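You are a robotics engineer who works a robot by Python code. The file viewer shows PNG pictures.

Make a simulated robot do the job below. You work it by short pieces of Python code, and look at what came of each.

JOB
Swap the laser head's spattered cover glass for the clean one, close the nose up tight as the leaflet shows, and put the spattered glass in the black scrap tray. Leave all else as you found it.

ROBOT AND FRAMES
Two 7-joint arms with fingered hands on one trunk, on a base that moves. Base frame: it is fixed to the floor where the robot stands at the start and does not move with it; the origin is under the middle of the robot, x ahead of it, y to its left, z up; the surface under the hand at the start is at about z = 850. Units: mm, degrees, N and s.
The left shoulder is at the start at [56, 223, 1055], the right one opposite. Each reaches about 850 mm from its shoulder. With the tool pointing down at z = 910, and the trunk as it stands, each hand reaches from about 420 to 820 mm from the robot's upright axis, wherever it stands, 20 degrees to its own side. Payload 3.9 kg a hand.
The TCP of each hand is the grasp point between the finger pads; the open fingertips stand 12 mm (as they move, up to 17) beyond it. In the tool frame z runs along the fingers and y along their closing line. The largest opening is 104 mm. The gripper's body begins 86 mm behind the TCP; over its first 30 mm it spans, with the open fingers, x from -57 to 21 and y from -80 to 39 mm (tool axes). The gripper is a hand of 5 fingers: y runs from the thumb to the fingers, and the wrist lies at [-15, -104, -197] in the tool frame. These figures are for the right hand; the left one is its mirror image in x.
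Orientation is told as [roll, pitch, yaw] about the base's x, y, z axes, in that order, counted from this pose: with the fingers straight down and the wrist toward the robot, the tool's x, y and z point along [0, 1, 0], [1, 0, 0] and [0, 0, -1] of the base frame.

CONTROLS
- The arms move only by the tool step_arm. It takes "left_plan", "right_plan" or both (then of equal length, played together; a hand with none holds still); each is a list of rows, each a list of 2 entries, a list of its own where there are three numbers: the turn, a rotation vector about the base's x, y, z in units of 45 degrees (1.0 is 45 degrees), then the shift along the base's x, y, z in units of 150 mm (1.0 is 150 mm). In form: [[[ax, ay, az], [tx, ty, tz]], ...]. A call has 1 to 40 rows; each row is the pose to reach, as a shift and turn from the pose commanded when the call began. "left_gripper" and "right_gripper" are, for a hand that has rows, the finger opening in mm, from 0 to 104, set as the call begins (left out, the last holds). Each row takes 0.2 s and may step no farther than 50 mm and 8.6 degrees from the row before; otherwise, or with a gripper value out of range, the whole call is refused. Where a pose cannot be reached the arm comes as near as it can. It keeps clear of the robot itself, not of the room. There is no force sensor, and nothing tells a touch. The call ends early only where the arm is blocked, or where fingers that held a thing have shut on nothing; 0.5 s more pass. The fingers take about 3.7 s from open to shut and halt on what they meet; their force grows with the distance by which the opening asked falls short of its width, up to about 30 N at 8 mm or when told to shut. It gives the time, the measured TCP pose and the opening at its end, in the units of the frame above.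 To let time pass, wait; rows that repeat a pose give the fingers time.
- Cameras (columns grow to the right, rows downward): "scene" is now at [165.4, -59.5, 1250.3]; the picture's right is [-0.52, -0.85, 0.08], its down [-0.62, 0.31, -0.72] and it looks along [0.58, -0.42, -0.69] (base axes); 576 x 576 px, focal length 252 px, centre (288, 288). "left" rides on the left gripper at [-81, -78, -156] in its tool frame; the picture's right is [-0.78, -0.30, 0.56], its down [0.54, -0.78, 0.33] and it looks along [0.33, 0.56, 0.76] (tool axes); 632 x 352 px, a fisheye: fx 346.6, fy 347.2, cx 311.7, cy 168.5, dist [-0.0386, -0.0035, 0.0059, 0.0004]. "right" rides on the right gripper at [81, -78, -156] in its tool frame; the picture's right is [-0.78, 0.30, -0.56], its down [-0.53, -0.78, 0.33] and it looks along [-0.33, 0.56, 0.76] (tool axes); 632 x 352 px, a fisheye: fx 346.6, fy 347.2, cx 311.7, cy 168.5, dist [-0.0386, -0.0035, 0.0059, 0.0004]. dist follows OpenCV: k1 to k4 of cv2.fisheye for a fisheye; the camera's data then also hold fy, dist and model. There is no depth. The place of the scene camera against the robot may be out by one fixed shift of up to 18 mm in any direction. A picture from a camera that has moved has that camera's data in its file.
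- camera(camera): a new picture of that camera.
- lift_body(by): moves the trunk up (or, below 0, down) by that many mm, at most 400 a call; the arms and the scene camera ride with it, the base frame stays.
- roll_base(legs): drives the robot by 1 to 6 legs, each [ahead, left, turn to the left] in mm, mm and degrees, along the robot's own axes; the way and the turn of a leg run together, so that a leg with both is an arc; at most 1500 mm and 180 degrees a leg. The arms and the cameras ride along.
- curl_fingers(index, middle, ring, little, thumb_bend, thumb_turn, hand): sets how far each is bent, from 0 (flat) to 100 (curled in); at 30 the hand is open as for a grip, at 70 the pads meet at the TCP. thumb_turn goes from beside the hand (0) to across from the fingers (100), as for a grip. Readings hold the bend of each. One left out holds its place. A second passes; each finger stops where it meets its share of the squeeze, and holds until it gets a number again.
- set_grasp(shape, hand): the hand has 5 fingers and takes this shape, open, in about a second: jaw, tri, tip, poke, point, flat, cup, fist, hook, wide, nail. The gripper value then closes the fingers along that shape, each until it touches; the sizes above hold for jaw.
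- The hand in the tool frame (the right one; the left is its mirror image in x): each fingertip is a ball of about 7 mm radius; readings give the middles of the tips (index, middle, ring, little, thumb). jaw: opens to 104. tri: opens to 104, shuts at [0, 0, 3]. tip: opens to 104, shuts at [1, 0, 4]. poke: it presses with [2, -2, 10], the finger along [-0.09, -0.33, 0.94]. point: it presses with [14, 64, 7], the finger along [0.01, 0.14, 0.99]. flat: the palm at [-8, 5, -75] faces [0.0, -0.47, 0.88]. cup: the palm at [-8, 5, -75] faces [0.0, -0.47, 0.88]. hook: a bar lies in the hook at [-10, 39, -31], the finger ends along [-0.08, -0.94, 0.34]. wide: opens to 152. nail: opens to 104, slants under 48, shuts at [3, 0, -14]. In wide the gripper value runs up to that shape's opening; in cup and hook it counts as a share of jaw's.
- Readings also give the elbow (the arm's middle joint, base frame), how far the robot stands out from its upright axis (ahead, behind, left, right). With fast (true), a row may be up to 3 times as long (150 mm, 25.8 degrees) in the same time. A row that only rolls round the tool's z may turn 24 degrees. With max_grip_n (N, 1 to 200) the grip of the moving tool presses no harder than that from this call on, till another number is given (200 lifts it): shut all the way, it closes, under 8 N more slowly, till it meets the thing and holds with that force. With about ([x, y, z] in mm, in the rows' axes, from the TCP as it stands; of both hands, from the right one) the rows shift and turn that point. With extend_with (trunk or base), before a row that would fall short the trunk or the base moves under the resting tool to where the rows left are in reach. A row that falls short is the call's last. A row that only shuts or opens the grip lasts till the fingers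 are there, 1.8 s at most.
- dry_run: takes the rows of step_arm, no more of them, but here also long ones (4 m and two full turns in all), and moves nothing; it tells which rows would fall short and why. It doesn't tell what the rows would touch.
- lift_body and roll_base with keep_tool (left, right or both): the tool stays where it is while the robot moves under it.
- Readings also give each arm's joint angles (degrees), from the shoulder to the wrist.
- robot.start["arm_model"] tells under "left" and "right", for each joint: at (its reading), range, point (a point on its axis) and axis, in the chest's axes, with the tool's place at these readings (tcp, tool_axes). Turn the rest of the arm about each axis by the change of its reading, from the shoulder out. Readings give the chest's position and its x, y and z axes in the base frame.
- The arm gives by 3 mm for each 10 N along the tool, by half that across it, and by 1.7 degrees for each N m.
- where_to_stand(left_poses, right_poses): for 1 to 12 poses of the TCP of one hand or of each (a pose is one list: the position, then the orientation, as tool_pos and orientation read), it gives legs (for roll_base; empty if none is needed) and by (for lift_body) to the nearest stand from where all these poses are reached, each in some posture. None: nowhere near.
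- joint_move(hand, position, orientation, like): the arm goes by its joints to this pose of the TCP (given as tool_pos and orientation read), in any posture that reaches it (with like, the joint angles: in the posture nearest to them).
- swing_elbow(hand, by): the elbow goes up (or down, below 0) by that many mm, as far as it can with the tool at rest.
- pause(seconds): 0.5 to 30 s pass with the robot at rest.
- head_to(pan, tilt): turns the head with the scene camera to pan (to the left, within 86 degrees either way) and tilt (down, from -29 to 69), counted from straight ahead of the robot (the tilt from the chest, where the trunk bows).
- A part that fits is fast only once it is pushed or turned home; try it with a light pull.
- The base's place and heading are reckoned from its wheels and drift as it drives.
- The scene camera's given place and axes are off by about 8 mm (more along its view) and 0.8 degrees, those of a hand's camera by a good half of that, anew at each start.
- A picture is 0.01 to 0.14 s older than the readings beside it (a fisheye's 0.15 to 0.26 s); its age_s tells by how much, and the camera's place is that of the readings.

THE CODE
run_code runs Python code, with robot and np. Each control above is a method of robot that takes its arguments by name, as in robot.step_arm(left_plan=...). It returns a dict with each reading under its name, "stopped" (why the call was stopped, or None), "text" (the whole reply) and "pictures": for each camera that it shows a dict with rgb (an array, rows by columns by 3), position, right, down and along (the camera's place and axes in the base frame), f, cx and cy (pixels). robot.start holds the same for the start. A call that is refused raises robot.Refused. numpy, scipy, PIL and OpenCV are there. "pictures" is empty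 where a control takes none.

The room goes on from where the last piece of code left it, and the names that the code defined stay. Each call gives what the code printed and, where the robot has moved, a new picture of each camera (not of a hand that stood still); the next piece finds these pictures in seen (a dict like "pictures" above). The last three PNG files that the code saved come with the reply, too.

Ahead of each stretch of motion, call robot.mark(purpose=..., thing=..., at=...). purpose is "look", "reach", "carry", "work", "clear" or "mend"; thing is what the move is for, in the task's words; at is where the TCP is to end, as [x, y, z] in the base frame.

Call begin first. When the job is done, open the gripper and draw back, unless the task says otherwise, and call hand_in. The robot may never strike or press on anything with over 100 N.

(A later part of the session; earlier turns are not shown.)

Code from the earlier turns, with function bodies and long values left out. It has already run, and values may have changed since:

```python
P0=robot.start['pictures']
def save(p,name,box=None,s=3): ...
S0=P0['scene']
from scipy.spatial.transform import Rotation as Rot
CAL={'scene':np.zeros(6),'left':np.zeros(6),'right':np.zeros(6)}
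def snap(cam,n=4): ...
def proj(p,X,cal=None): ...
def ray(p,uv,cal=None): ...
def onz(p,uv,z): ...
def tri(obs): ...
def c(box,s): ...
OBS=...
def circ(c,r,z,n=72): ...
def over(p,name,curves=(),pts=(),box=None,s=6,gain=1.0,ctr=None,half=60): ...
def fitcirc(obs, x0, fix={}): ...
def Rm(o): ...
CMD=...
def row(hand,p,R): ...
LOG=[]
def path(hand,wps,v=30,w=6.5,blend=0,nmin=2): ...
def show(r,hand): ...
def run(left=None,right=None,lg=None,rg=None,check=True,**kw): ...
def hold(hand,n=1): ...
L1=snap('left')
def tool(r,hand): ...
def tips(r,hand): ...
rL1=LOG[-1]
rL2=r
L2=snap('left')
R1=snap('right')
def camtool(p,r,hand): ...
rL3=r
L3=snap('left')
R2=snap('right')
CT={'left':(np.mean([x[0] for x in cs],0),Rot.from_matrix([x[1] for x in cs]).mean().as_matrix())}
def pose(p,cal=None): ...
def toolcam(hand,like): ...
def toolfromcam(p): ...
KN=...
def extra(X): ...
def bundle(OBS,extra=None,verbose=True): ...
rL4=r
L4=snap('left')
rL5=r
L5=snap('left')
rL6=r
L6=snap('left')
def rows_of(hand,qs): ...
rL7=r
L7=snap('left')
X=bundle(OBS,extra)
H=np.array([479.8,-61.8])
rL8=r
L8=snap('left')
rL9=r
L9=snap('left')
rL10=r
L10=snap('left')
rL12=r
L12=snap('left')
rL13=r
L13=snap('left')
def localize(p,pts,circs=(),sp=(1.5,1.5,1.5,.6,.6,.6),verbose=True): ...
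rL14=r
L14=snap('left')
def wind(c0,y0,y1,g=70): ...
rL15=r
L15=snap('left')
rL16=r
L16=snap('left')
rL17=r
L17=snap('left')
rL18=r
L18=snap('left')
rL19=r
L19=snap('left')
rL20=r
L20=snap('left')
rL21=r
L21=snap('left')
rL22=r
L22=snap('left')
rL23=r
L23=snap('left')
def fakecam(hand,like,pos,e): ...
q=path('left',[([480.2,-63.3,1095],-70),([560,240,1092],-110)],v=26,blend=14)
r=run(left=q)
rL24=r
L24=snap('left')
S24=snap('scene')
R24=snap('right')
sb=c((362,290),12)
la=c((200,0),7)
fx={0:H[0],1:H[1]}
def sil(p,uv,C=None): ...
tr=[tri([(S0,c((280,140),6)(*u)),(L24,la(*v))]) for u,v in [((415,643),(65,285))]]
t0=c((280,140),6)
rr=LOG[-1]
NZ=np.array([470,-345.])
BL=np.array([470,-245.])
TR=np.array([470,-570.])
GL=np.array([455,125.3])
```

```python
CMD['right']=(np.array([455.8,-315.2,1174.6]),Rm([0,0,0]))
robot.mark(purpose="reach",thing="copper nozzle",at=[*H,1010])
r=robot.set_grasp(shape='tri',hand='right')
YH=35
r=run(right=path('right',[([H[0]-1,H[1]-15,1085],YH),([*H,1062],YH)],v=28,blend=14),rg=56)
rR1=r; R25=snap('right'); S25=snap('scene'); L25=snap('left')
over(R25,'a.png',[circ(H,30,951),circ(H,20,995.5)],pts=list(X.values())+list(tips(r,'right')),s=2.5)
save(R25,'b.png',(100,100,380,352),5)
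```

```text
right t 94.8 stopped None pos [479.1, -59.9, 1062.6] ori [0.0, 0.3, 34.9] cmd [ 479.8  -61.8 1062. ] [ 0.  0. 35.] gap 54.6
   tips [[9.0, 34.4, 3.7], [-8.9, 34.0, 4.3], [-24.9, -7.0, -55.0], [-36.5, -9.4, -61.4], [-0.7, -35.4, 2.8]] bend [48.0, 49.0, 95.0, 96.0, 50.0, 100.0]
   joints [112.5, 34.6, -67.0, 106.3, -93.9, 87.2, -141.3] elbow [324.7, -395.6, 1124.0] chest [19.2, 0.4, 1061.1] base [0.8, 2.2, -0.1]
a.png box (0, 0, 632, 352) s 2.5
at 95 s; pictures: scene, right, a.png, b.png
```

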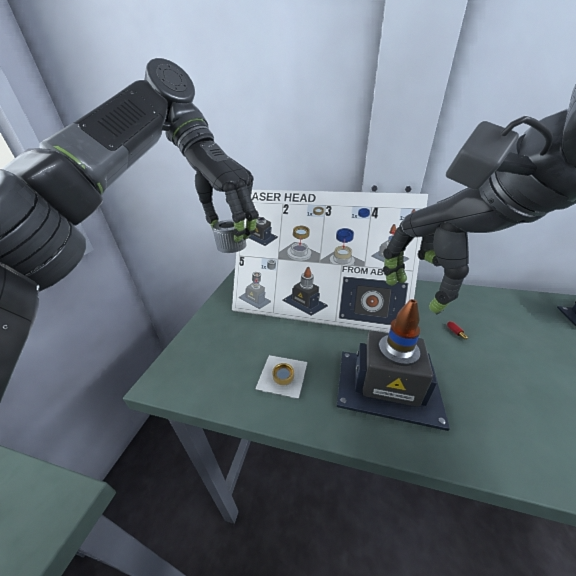

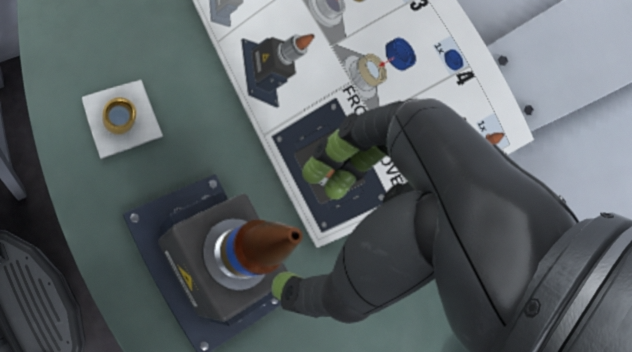

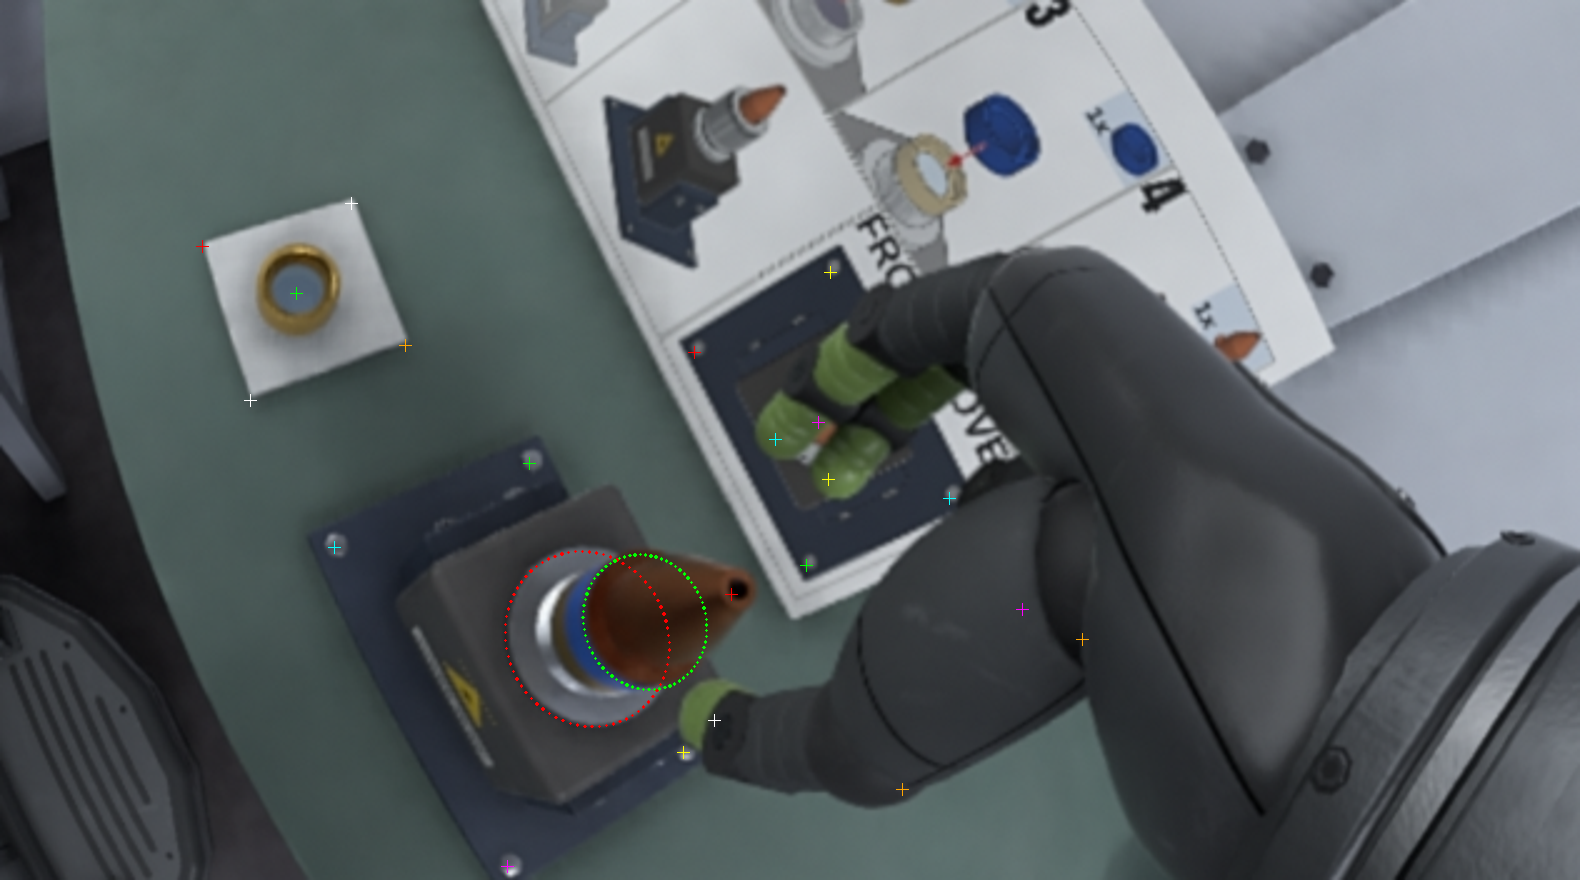

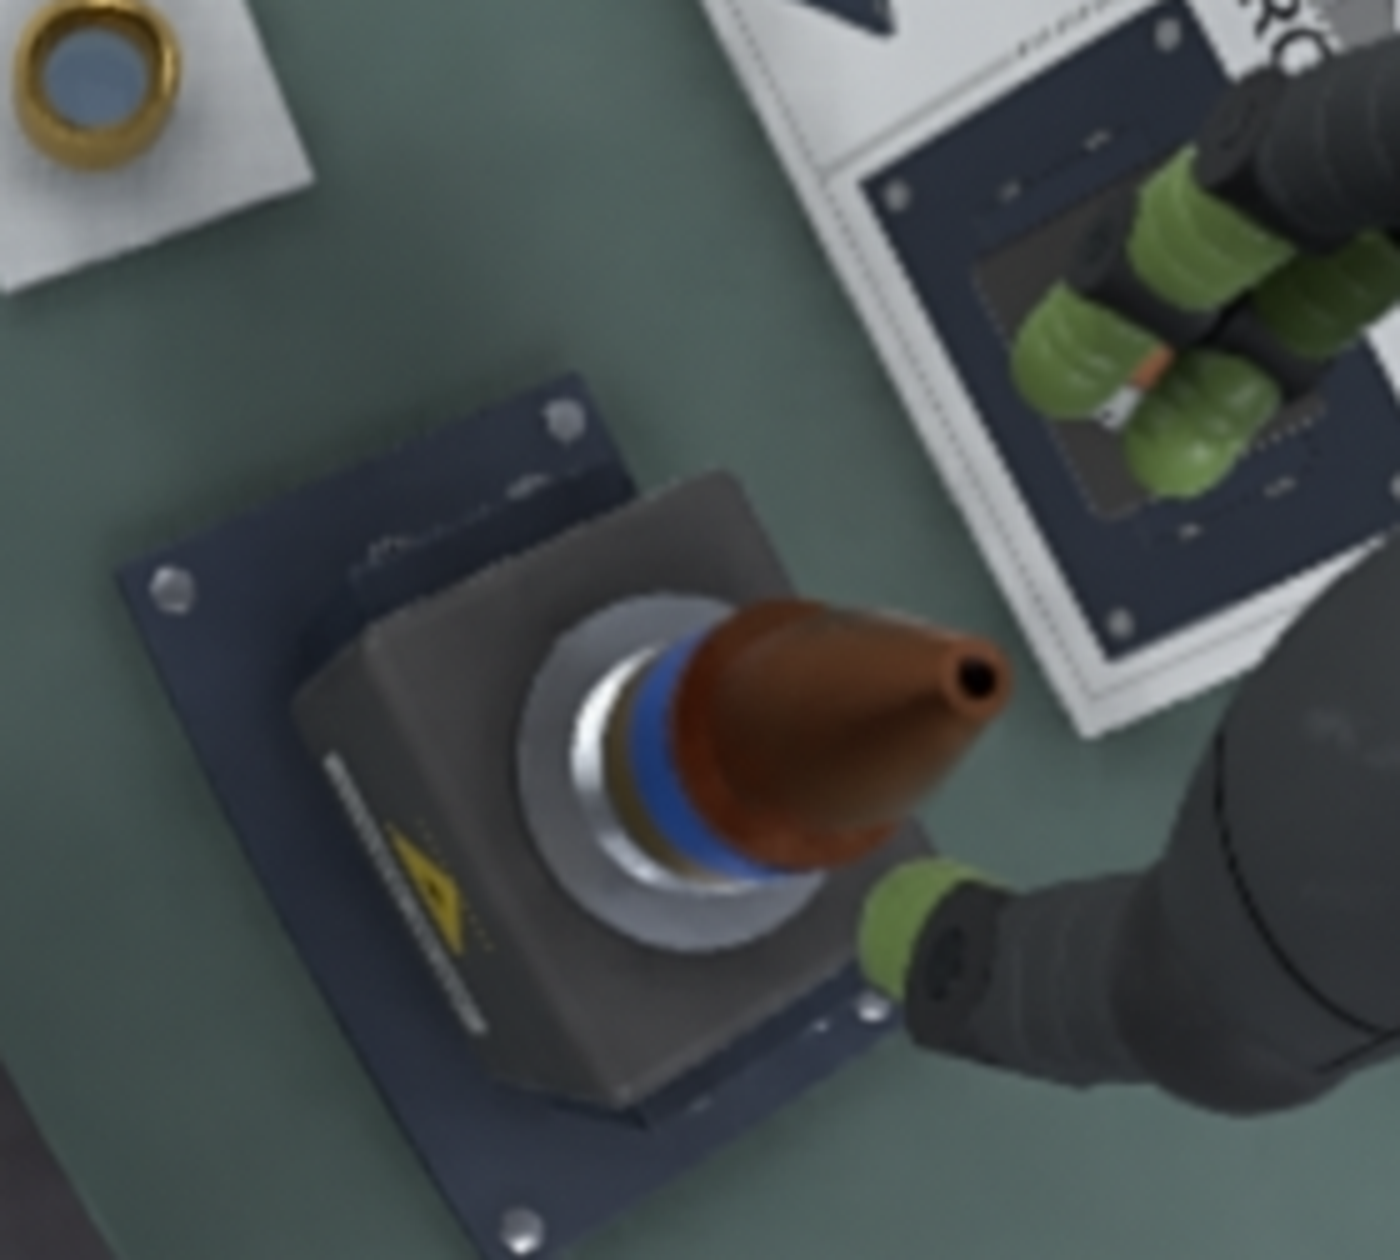

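```python
cs=[camtool(p,q,'right') for p,q in [(P0['right'],robot.start),(R1,rL2),(R2,rL3),(R24,rL24),(R25,rR1)]]
print([x[0] for x in cs])
CT['right']=(np.mean([x[0] for x in cs],0),Rot.from_matrix([x[1] for x in cs]).mean().as_matrix())
cs=[camtool(p,q,'left') for p,q in [(P0['left'],robot.start),(L1,rL1),(L2,rL2),(L3,rL3),(L4,rL4),(L5,rL5),(L6,rL6),(L7,rL7),(L8,rL8),(L9,rL9),(L10,rL10),(L12,rL12),(L13,rL13),(L14,rL14),(L15,rL15),(L16,rL16),(L17,rL17),(L18,rL18),(L19,rL19),(L20,rL20),(L21,rL21),(L22,rL22),(L23,rL23),(L24,rL24)]]
CT['left']=(np.mean([x[0] for x in cs],0),Rot.from_matrix([x[1] for x in cs]).mean().as_matrix()); print(CT,np.std([x[0] for x in cs],0))
TL=toolcam('left',L3); TRc=toolcam('right',R25)
rb=c((100,100),5); ra=c((0,0),2.5); a23=c((200,130),5)
KN=[(TL,)+k[1:] for k in KN[:5]]+[(TRc,rb(1067,364),np.array([8.8,34.2,3.8]),1.5),(TRc,rb(1178,446),np.array([-8.9,34.4,4.0]),1.5),(TRc,rb(935,931),np.array([-0.3,-35.6,3.0]),3)]
for k,uv in {'tip':rb(976,679),'scrNL':rb(173,589),'scrFL':rb(564,419),'scrNR':rb(521,1229),'wFR':rb(317,181),'wNR':rb(6,294),'wNL':ra(204,241),'wFL':ra(353,199),'glassc':rb(96,78),'lfNL':rb(896,194),'lfNR':rb(1120,624),'lfFL':rb(1168,33)}.items(): OBS[k].append((R25,uv))
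for k,uv in {'tip':a23(436,501),'scrNR':a23(1240,234),'scrNL':a23(1328,1031),'scrFL':a23(818,1068)}.items(): OBS[k].append((L23,uv))
for k,uv in {'tip':la(291,197),'scrFL':la(891,992),'scrNL':la(1189,619)}.items(): OBS[k].append((L24,uv))
for k in OBS: OBS[k]=[(p,uv) for p,uv in OBS[k] if p is not L6]
X=bundle(OBS,extra)
print(np.mean([X[k] for k in ['scrFL','scrFR','scrNL','scrNR']],0),toolfromcam(R25),toolfromcam(L23))
```

```text
[array([  81.06,  -77.81, -154.66]), array([  81.33,  -77.71, -154.62]), array([  81.23,  -77.71, -154.62]), array([  82.24,  -77.11, -155.32]), array([  81.49,  -77.6 , -156.1 ])]
{'left': (array([ -80.99,  -77.22, -155.39]), array([[-0.78,  0.53,  0.33],
       [-0.3 , -0.78,  0.56],
       [ 0.56,  0.33,  0.76]])), 'right': (array([  81.47,  -77.59, -155.07]), array([[-0.78, -0.54, -0.33],
       [ 0.3 , -0.78,  0.56],
       [-0.56,  0.33,  0.76]]))} [0.9  0.76 0.63]
{'scene': array([-3.94, 16.38, -8.37,  0.09,  0.68, -0.12]), 'left': array([-0.04, -1.93,  7.47,  0.04,  0.01,  0.39]), 'right': array([-0.18,  1.31, -2.71, -0.04, -0.02, -0.16])} 40.624197255344136 [1.7  1.76 1.45 0.22 0.22 0.19 0.53 0.47 0.87 0.1  0.11 0.12 0.68 0.72 1.03 0.15 0.14 0.14]
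tip [ 479.73  -61.35 1044.51] [0.41 0.42 0.85] [0.3, 0.2, 0.1, 0.1, 0.2, 0.3, 0.2, 0.2, 0.1, 0.4, 0.4]
scrFL [528.9   12.68 863.65] [0.53 0.49 1.22] [0.2, 0.1, 0.2, 0.3, 0.0, 0.1, 0.1, 0.1, 0.3, 0.1]
scrNL [429.6   12.77 863.7 ] [0.49 0.49 1.22] [0.1, 0.5, 0.5, 0.2, 0.1, 0.2, 0.1, 0.2, 0.2, 0.5]
scrFR [ 528.99 -136.63  863.74] [0.65 0.68 1.23] [0.2, 0.3, 0.3]
scrNR [ 429.44 -136.62  863.63] [0.59 0.67 1.22] [0.2, 0.3, 0.0, 0.1, 0.2, 0.4]
wFR [499.68  87.41 856.41] [0.57 0.57 1.37] [0.2, 0.5, 0.2, 0.3, 0.2, 0.2, 0.2]
wFL [499.62 167.36 856.38] [0.7  0.77 1.37] [0.2, 0.1, 0.2, 0.2, 0.1]
lfNL [630.89  30.2  878.92] [1.11 0.68 1.76] [0.4, 0.1, 0.1, 0.3]
lfNR [629.95 -90.52 880.22] [0.96 0.74 1.63] [0.2, 0.1, 0.1, 0.1]
lfFR [670.01 -90.47 949.72] [1.18 0.83 1.56] [0.2, 0.1, 0.1, 0.2]
lfFL [670.85  30.26 948.87] [1.22 0.7  1.57] [0.0, 0.1, 0.2, 0.3]
lfc [650.41 -30.27 914.35] [1.07 0.7  1.64] [0.1, 0.1, 0.1, 0.1]
plug [ 629.62 -228.13  862.8 ] [1.25 1.09 1.79] [0.5, 0.3, 0.6]
wNR [419.98  87.24 856.4 ] [0.57 0.58 1.36] [0.4, 0.3, 0.4, 0.4, 0.1, 0.4]
wNL [419.85 167.37 856.34] [0.7  0.79 1.37] [0.2, 0.2, 0.4, 0.4]
glassc [455.11 124.21 866.58] [0.59 0.71 1.64] [0.1, 0.2, 0.2, 0.0]
[(-0.1, -0.5), (1.7, -0.6), (-1.2, 1.0), (0.1, 0.5), (-0.5, 1.0), (0.4, 1.3), (-0.0, -0.2), (1.7, 0.9)]
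left [ 0.05  0.05  0.52 -0.05  0.03  0.05]
right [-0.06 -0.33 -0.44  0.12 -0.03  0.02]
scene [-2.68 -1.73  4.2   0.23 -0.1   0.07]
scene [ 0.06  0.09 -0.12 -0.    0.02 -0.  ]
left [-0.25 -0.12  0.5  -0.   -0.04 -0.  ]
left [-0.62 -1.19  0.41  0.09 -0.11  0.04]
left [-0.67  0.09 -1.47  0.01  0.03 -0.13]
left [ 0.13  0.45  0.18  0.03 -0.02 -0.07]
right [-0.18  0.06  0.42 -0.07 -0.   -0.03]
left [ 1.14  0.19 -0.17 -0.02  0.02  0.05]
left [ 0.13  0.17 -0.34 -0.05  0.05  0.07]
[479.23 -61.95 863.68] (array([ 479.52,  -60.3 , 1063.47]), array([-0.18,  0.28, 34.86])) (array([ 479.24,  -60.93, 1022.54]), array([ -0.13,   0.39, -70.11]))
at 95 s; pictures: none, as the robot has not moved
```

```python
H=np.array([479.5,-61.6])
r=run(right=path('right',[([479.4,-63.6,1010],YH)],v=16),rg=46)
rR2=r; R26=snap('right'); S26=snap('scene'); L26=snap('left')
print(toolfromcam(R26))
over(R26,'a.png',[circ(H,30,952),circ(H,20,996.5)],pts=list(X.values()),box=(90,110,420,352),s=4.5)
save(S26,'b.png',(362,280,462,375),10); save(L26,'c.png',(210,0,330,100),9)
```

```text
right t 96.5 stopped None pos [479.3, -61.0, 1010.2] ori [-0.1, 0.3, 34.9] cmd [ 479.4  -63.6 1010. ] [ 0.  0. 35.] gap 45.3
   tips [[9.0, 30.4, 4.5], [-8.8, 30.3, 4.4], [-24.9, -7.0, -55.0], [-36.1, -8.7, -61.8], [0.3, -30.8, 3.1]] bend [52.0, 52.0, 95.0, 96.0, 52.0, 100.0]
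   joints [106.9, 37.0, -69.4, 111.9, -99.1, 83.1, -139.2] elbow [327.2, -403.6, 1098.2] chest [19.2, 0.5, 1061.1] base [0.8, 2.2, -0.1]
(array([ 480.1 ,  -60.15, 1011.45]), array([-0.12,  0.19, 34.86]))
a.png box (90, 110, 420, 352) s 4.5
at 97 s; pictures: scene, right, a.png, b.png, c.png
```

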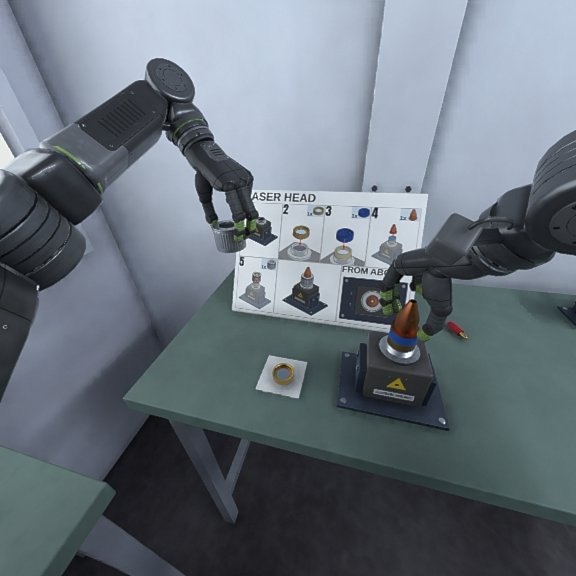

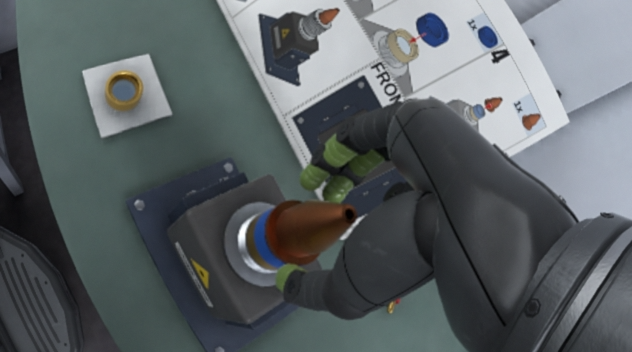

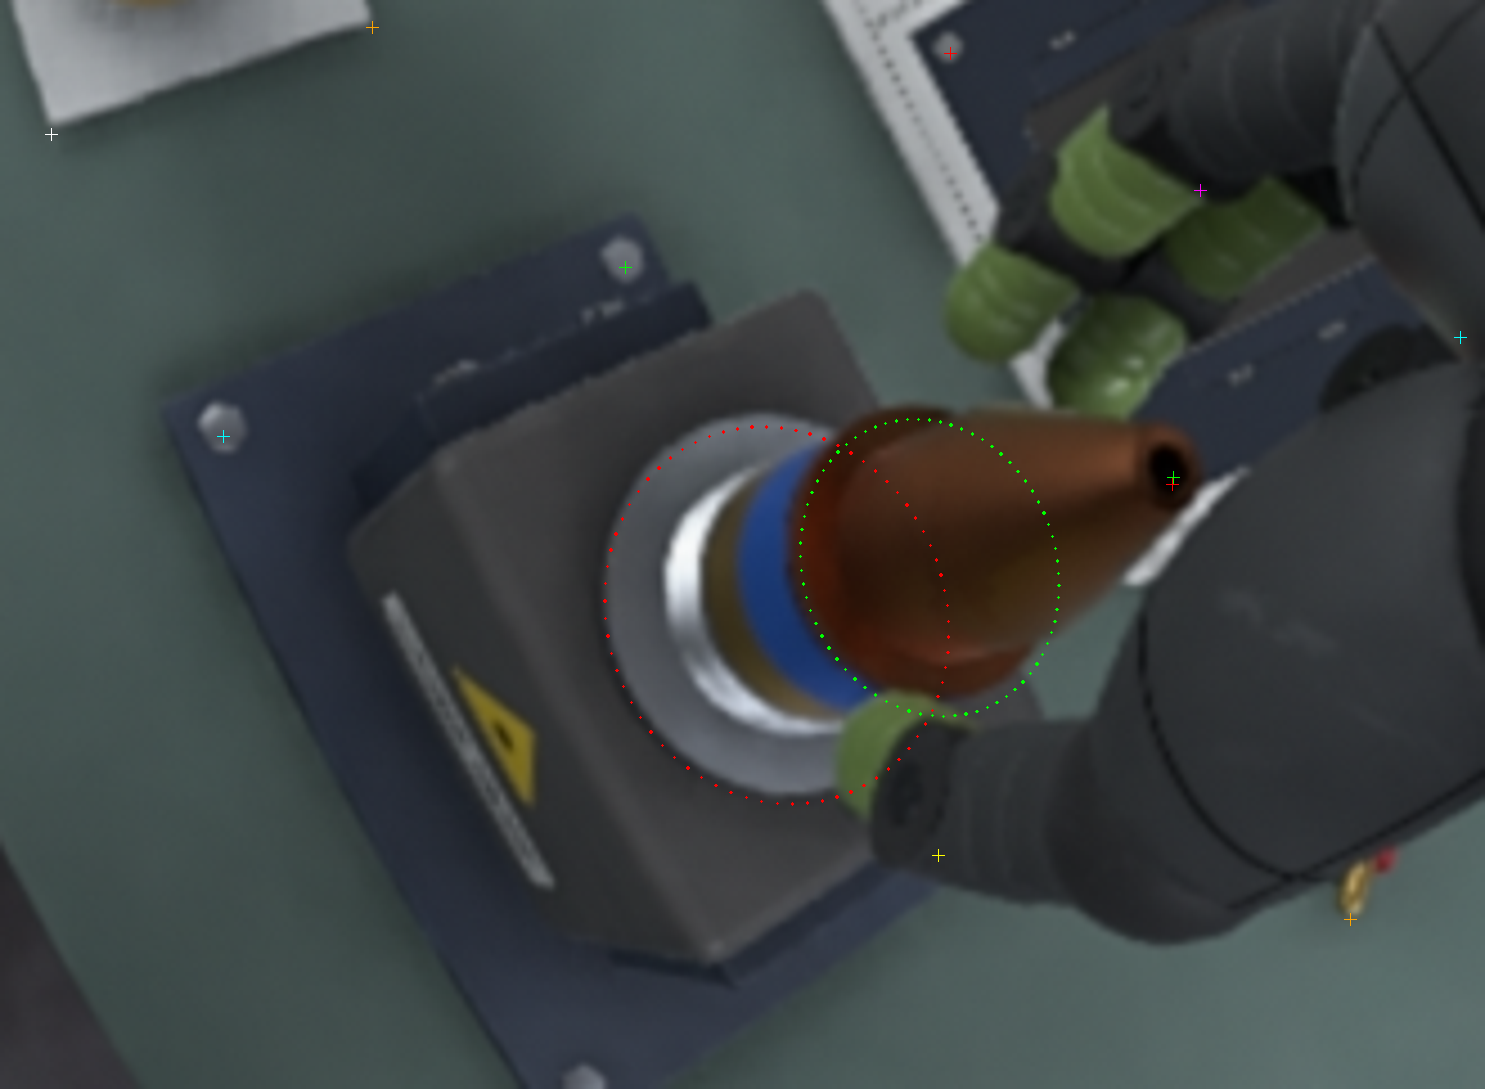

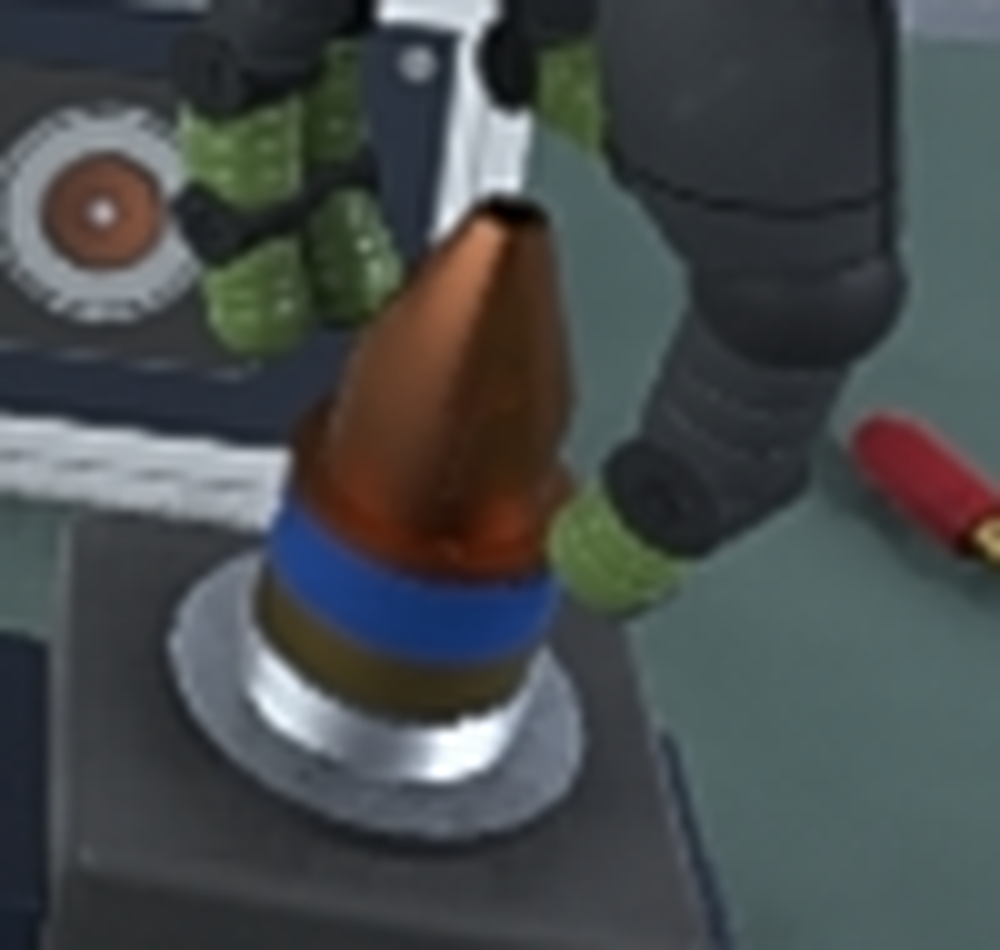

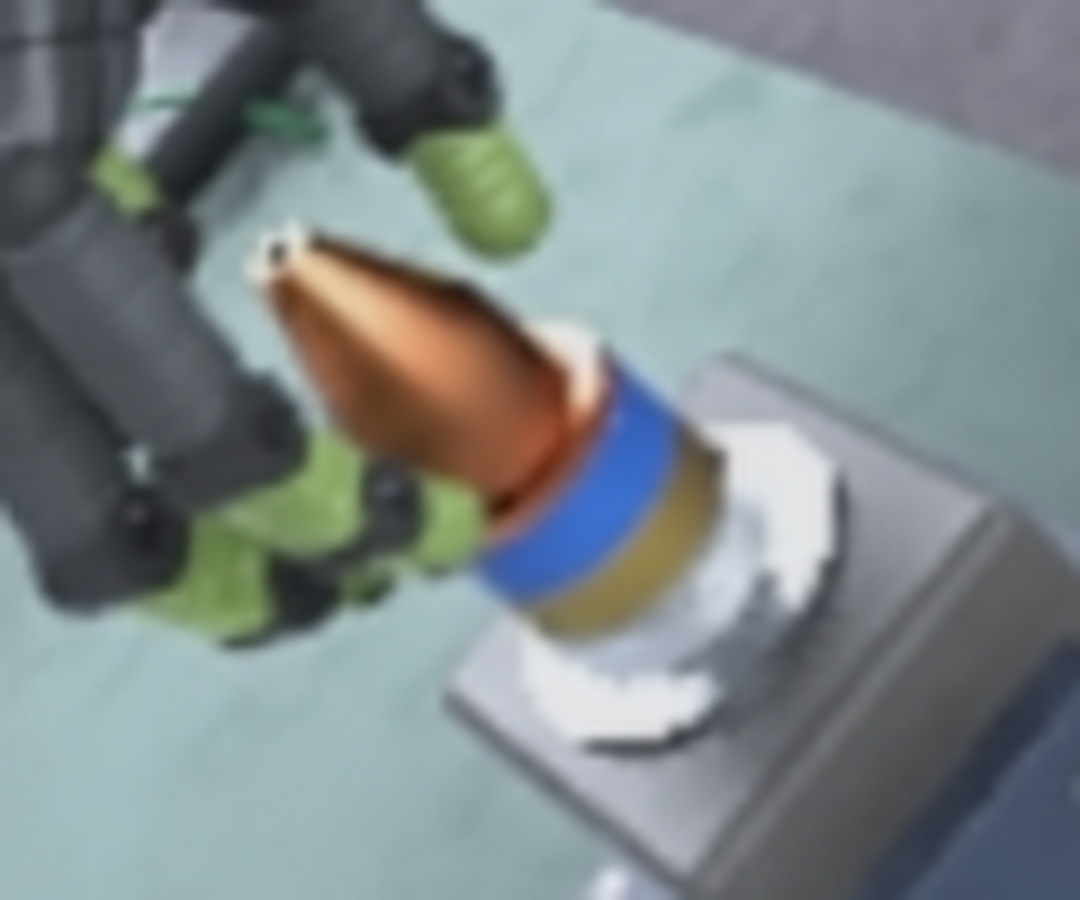

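```python
a26=c((90,110),4.5)
for k,uv in {'tip':a26(1168,468),'scrNL':a26(222,426),'scrFL':a26(622,259),'wNR':a26(51,127),'wFR':a26(372,19),'lfNL':a26(947,47)}.items(): OBS[k].append((R26,uv))
KN+=[(TRc,a26(992,315),np.array([8.9,30.2,4.1]),1.5),(TRc,a26(1096,374),np.array([-8.8,30.3,4.2]),1.5)]
X=bundle(OBS,extra,verbose=False)
print(CAL,X['tip'],X['wFR'],np.mean([X[k] for k in ['scrFL','scrFR','scrNL','scrNR']],0),toolfromcam(R26),toolfromcam(R25))
fl=fitcirc([(R26,[a26(605,590),a26(765,413),a26(790,793),a26(650,465),a26(660,727)]),(R25,[rb(519,765),rb(670,593),rb(690,951),rb(565,635),rb(570,895),rb(790,912)]),(L23,[a23(870,408),a23(1046,600),a23(845,826),a23(995,465),a23(985,760)])],[479,-62,951,30]); print('flange',fl)
print('nozzle flange',fitcirc([(R26,[a26(905,404),a26(793,530),a26(945,698),a26(830,440),a26(835,650),a26(1020,672)]),(R25,[rb(790,598),rb(677,720),rb(820,868),rb(710,635),rb(715,825)])],[479,-62,995,20]))
fx={0:fl[0][0],1:fl[0][1]}
print('blue bottom',fitcirc([(R26,[a26(737,570),a26(765,480),a26(775,665),a26(835,707)])],[479,-62,977,20],fx))
print('glass bottom',fitcirc([(R26,[a26(702,580),a26(730,495),a26(740,675),a26(810,717)])],[479,-62,965,20],fx))
print('barrel bottom',fitcirc([(R26,[a26(665,580),a26(700,497),a26(705,688),a26(800,735)])],[479,-62,952,20],fx))
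```

```text
{'scene': array([-4.1 , 15.98, -8.31,  0.07,  0.68, -0.1 ]), 'left': array([-0.12, -1.93,  7.28,  0.04,  0.03,  0.39]), 'right': array([-0.09,  1.53, -3.15, -0.05, -0.  , -0.13])} [ 479.73  -61.14 1044.75] [499.75  87.61 856.68] [479.23 -61.73 863.92] (array([ 479.72,  -61.4 , 1011.47]), array([-0.18,  0.22, 34.81])) (array([ 479.77,  -59.87, 1063.32]), array([-0.17,  0.28, 34.88]))
flange (array([478.36, -61.23, 955.36,  29.77]), array([-0.1,  0.1,  0.1, -0.2, -0.5, -0.5, -0. ,  0.5,  0.1,  0.3, -0.2, -0.3,  0.2, -0. ,  0. ,  0.4]))
nozzle flange (array([483.01, -61.95, 991.11,  20.66]), array([ 0.2,  0.4, -0.5,  0.1,  0.2,  0.6, -0.3, -0.1, -0.3, -0.3,  0.1]))
blue bottom (array([478.36, -61.23, 979.99,  19.54]), array([ 0.1,  0. , -0.1, -0. ]))
glass bottom (array([478.36, -61.23, 968.3 ,  19.57]), array([ 0.1,  0.2, -0.1, -0.1]))
barrel bottom (array([478.36, -61.23, 958.25,  21.09]), array([ 0.2,  0. , -0.2, -0. ]))
at 97 s; pictures: none, as the robot has not moved
```

```python
c0=np.array([478.9,-64.2,1009.7])
r=run(right=[np.r_[c0,0,0,YH]]*4,rg=0,max_grip_n=14)
rR3=r; R27=snap('right'); S27=snap('scene'); L27=snap('left')
save(R27,'a.png',(190,120,400,330),6)
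```

```text
right t 98.7 stopped None pos [477.5, -62.3, 1010.5] ori [0.0, 0.2, 34.9] cmd [ 478.9  -64.2 1009.7] [ 0.  0. 35.] gap 22.6
   tips [[8.6, 17.1, 4.6], [-9.3, 17.8, 3.9], [-25.4, -7.1, -62.8], [-36.4, -7.0, -68.1], [-0.1, -19.5, 3.6]] bend [62.0, 62.0, 100.0, 100.0, 61.0, 100.0]
   joints [106.8, 37.3, -69.4, 112.1, -99.0, 83.1, -139.3] elbow [325.2, -407.6, 1098.3] chest [19.2, 0.4, 1061.1] base [0.8, 2.2, -0.1]
at 99 s; pictures: scene, right, a.png
```

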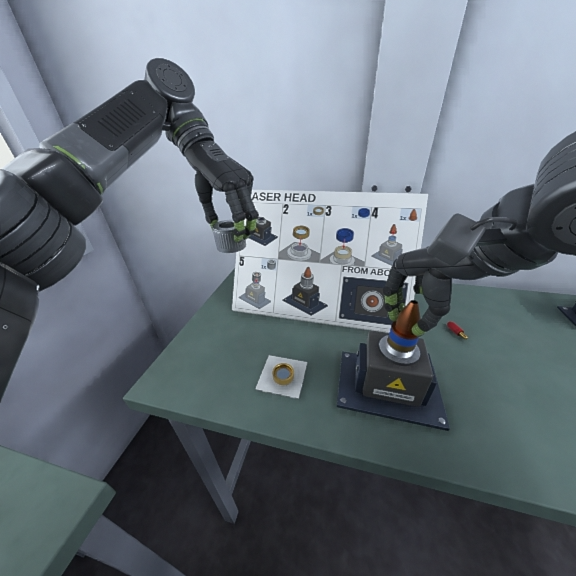

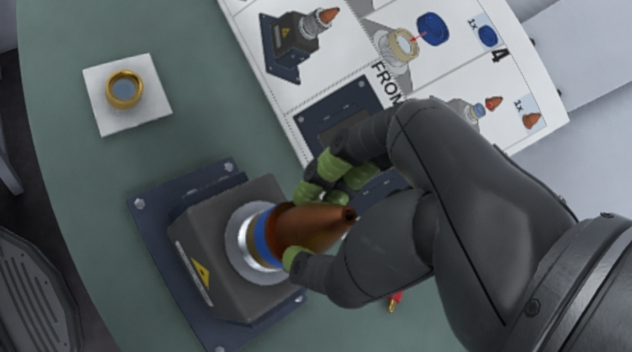

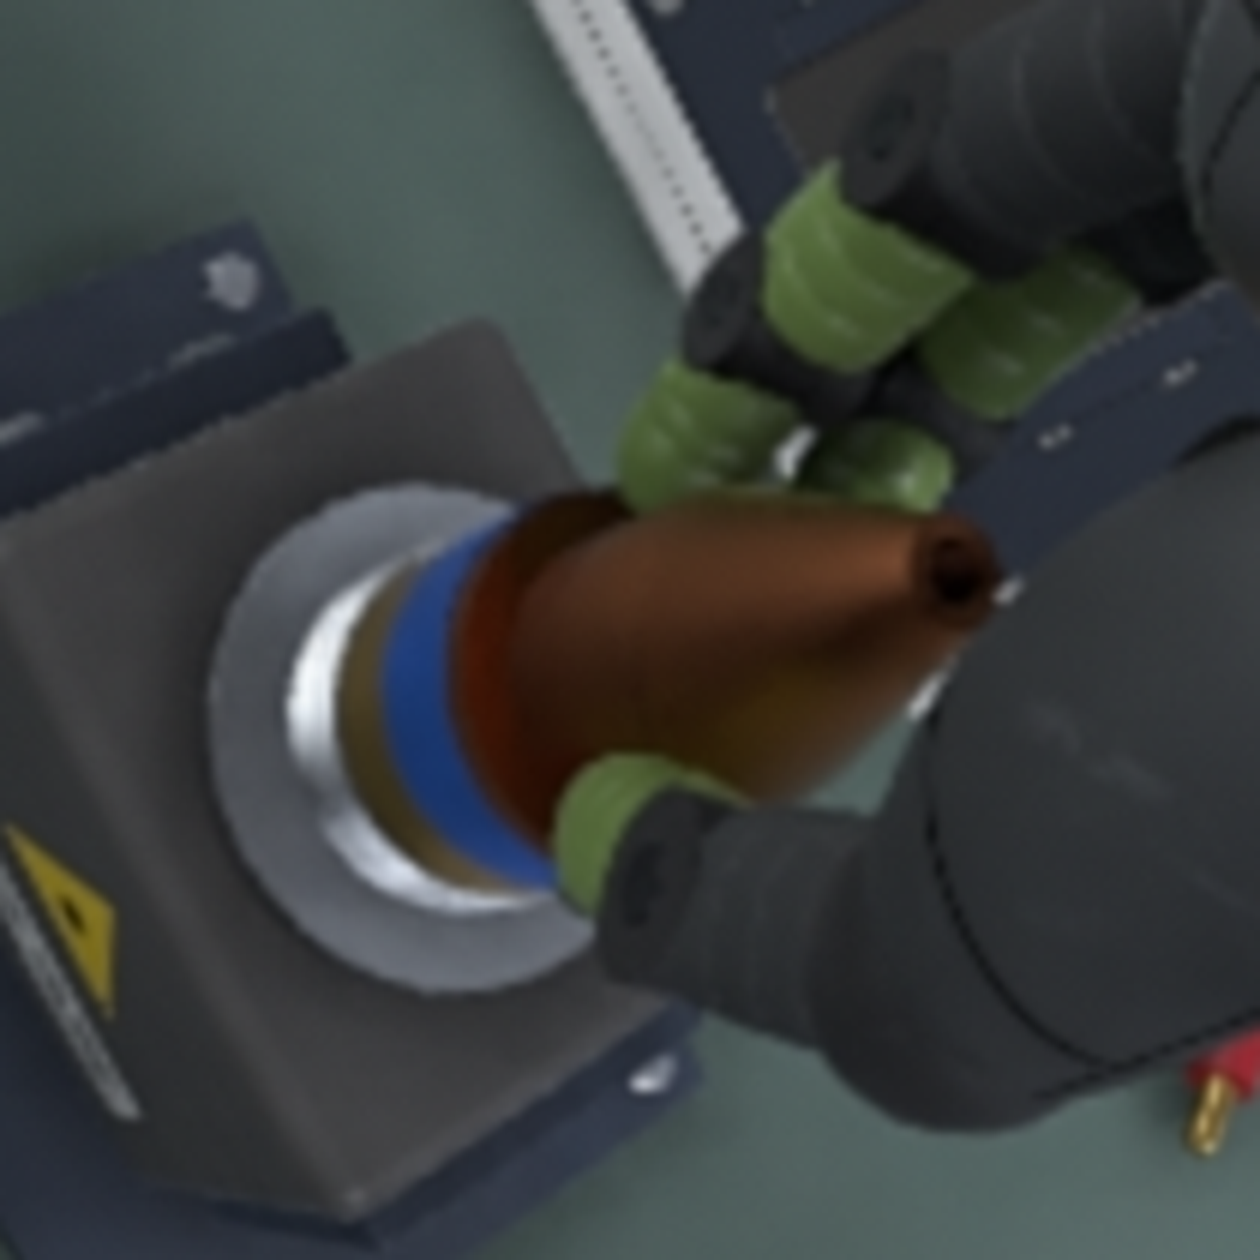

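```python
NZ=np.array([465,-345.]); BL=np.array([470,-240.])
robot.mark(purpose="carry",thing="copper nozzle (to the bench)",at=[*NZ,876])
r=run(right=path('right',[(c0+[0,0,24],YH)],v=6))
rR4=r; R28=snap('right'); S28=snap('scene'); L28=snap('left')
save(R28,'a.png',(190,120,400,330),6); save(S28,'b.png',(362,270,462,375),10); save(L28,'c.png',(210,0,330,100),9)
```

```text
right t 100.3 stopped None pos [477.4, -63.0, 1034.7] ori [0.0, 0.3, 34.9] cmd [ 478.9  -64.2 1033.7] [ 0.  0. 35.] gap 22.6
   tips [[8.6, 17.1, 4.6], [-9.3, 17.8, 3.9], [-25.2, -4.6, -64.2], [-37.3, -6.2, -70.7], [-0.1, -19.5, 3.6]] bend [62.0, 62.0, 100.0, 100.0, 61.0, 100.0]
   joints [109.3, 36.3, -67.9, 109.9, -96.5, 85.2, -140.1] elbow [326.9, -401.3, 1108.5] chest [19.3, 0.4, 1061.1] base [0.8, 2.2, -0.1]
at 100 s; pictures: scene, right, a.png, b.png, c.png
```

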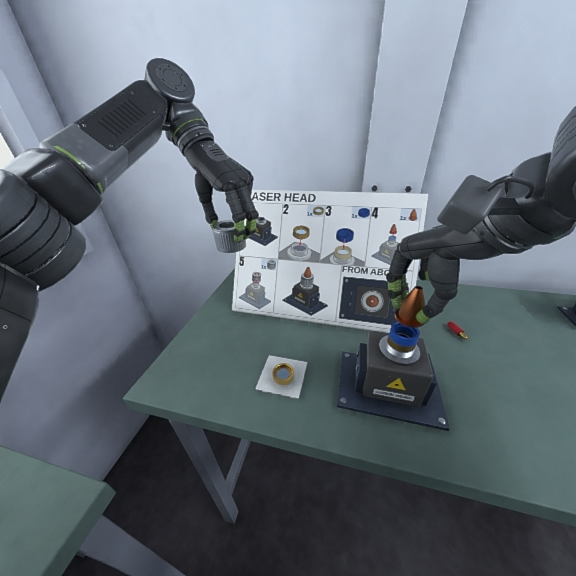

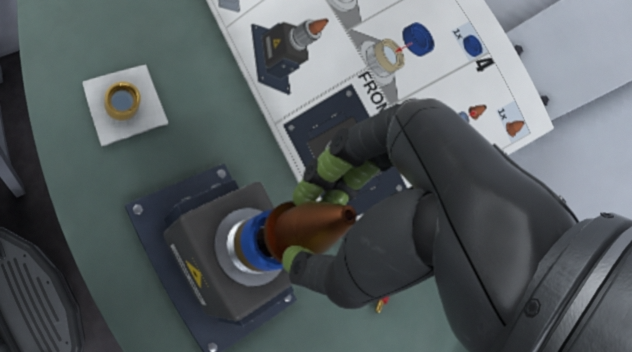

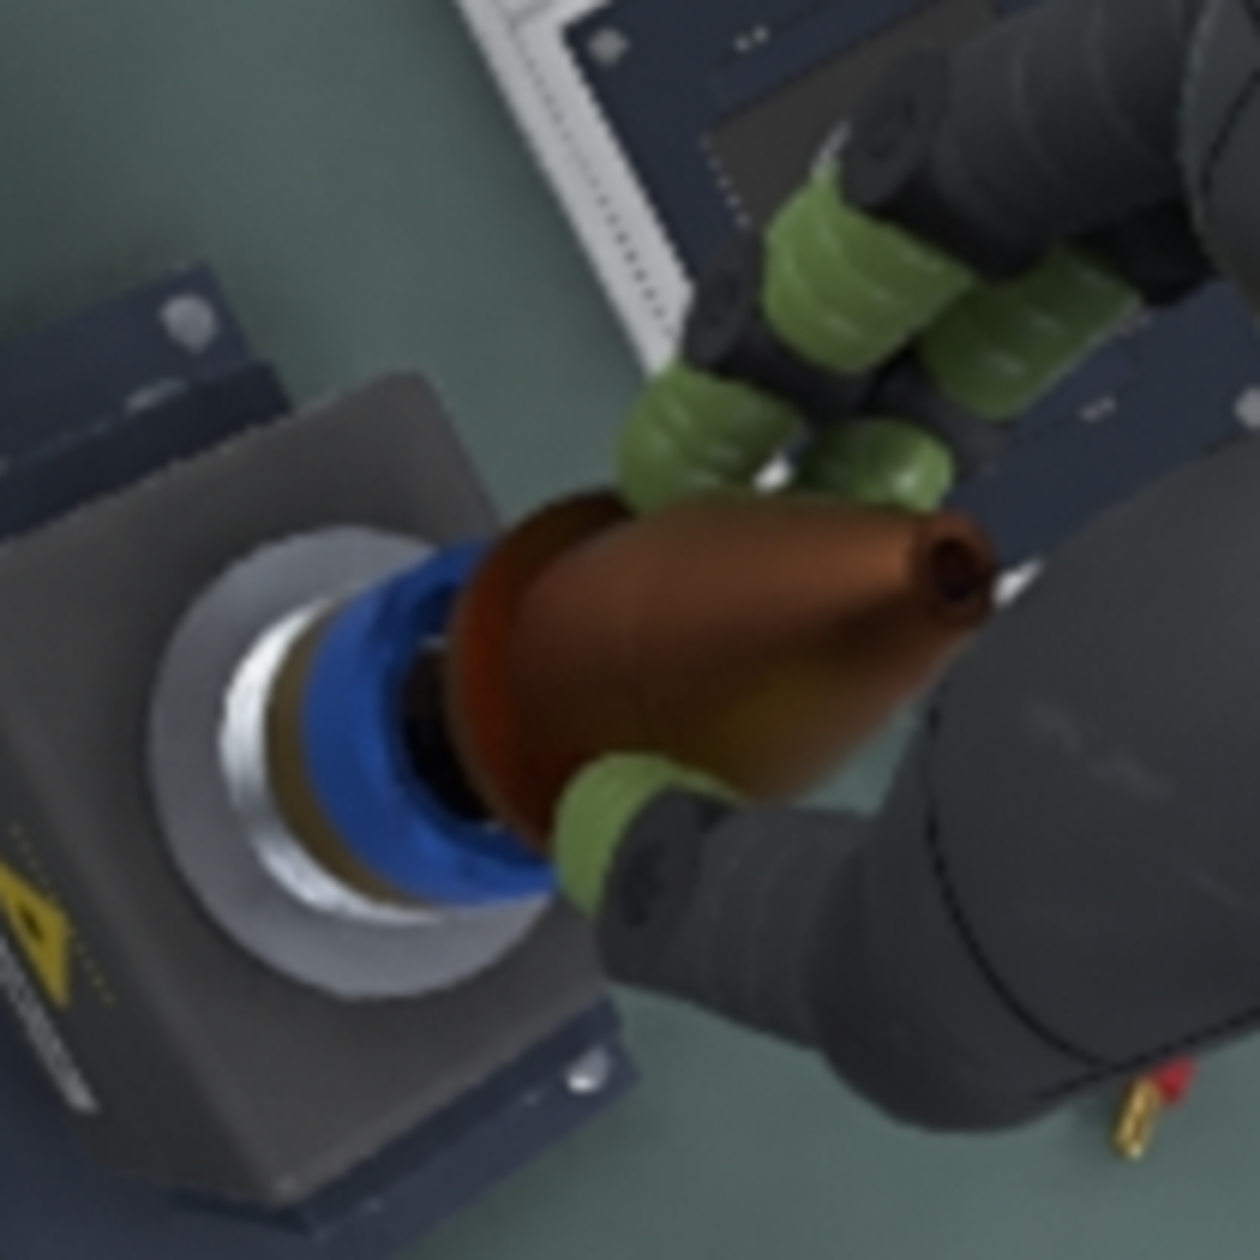

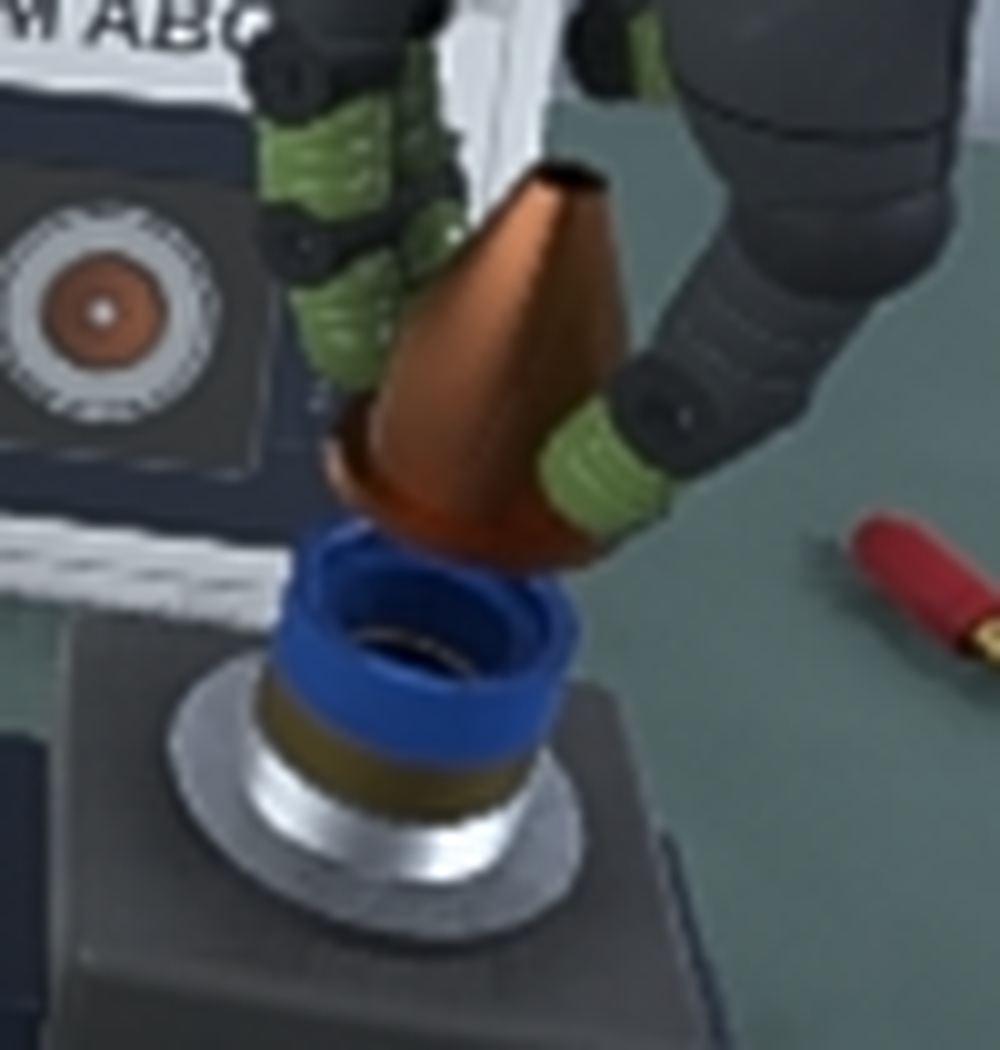

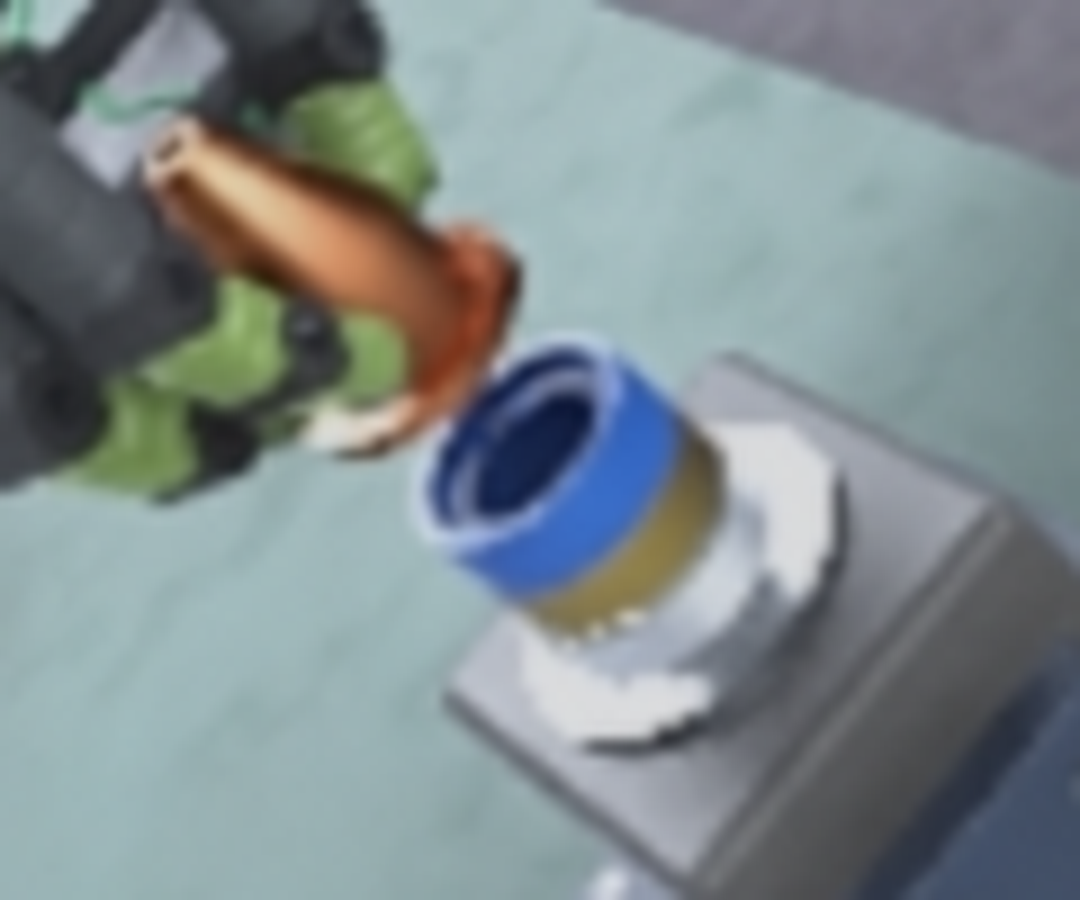

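```python
robot.head_to(pan=-25,tilt=30)
YN=10
q=path('right',[([474,-190,1036],24),([*NZ,960],YN),([*NZ,888],YN)],v=28,blend=30)
r=run(right=q)
rR5=r; R29=snap('right'); S29=snap('scene'); L29=snap('left')
over(R29,'a.png',pts=list(X.values()),s=2.5); over(S29,'b.png',pts=list(X.values()),box=(130,210,460,420),s=4.5)
```

```text
right t 106.0 stopped None pos [462.6, -343.6, 889.5] ori [0.2, 0.1, 10.1] cmd [ 465. -345.  888.] [ 0.  0. 10.] gap 21.4
   tips [[8.6, 17.1, 4.6], [-9.3, 17.8, 3.9], [-25.4, -4.2, -64.6], [-37.3, -6.2, -70.7], [0.4, -19.7, 3.2]] bend [62.0, 62.0, 100.0, 100.0, 61.0, 100.0]
   joints [87.8, 83.4, -71.0, 121.6, -105.3, 64.6, -148.8] elbow [112.4, -544.8, 1051.9] chest [18.6, -2.2, 1059.7] base [0.8, 2.2, -0.1]
a.png box (0, 0, 632, 352) s 2.5
b.png box (130, 210, 460, 420) s 4.5
at 106 s; pictures: scene, right, a.png, b.png
```

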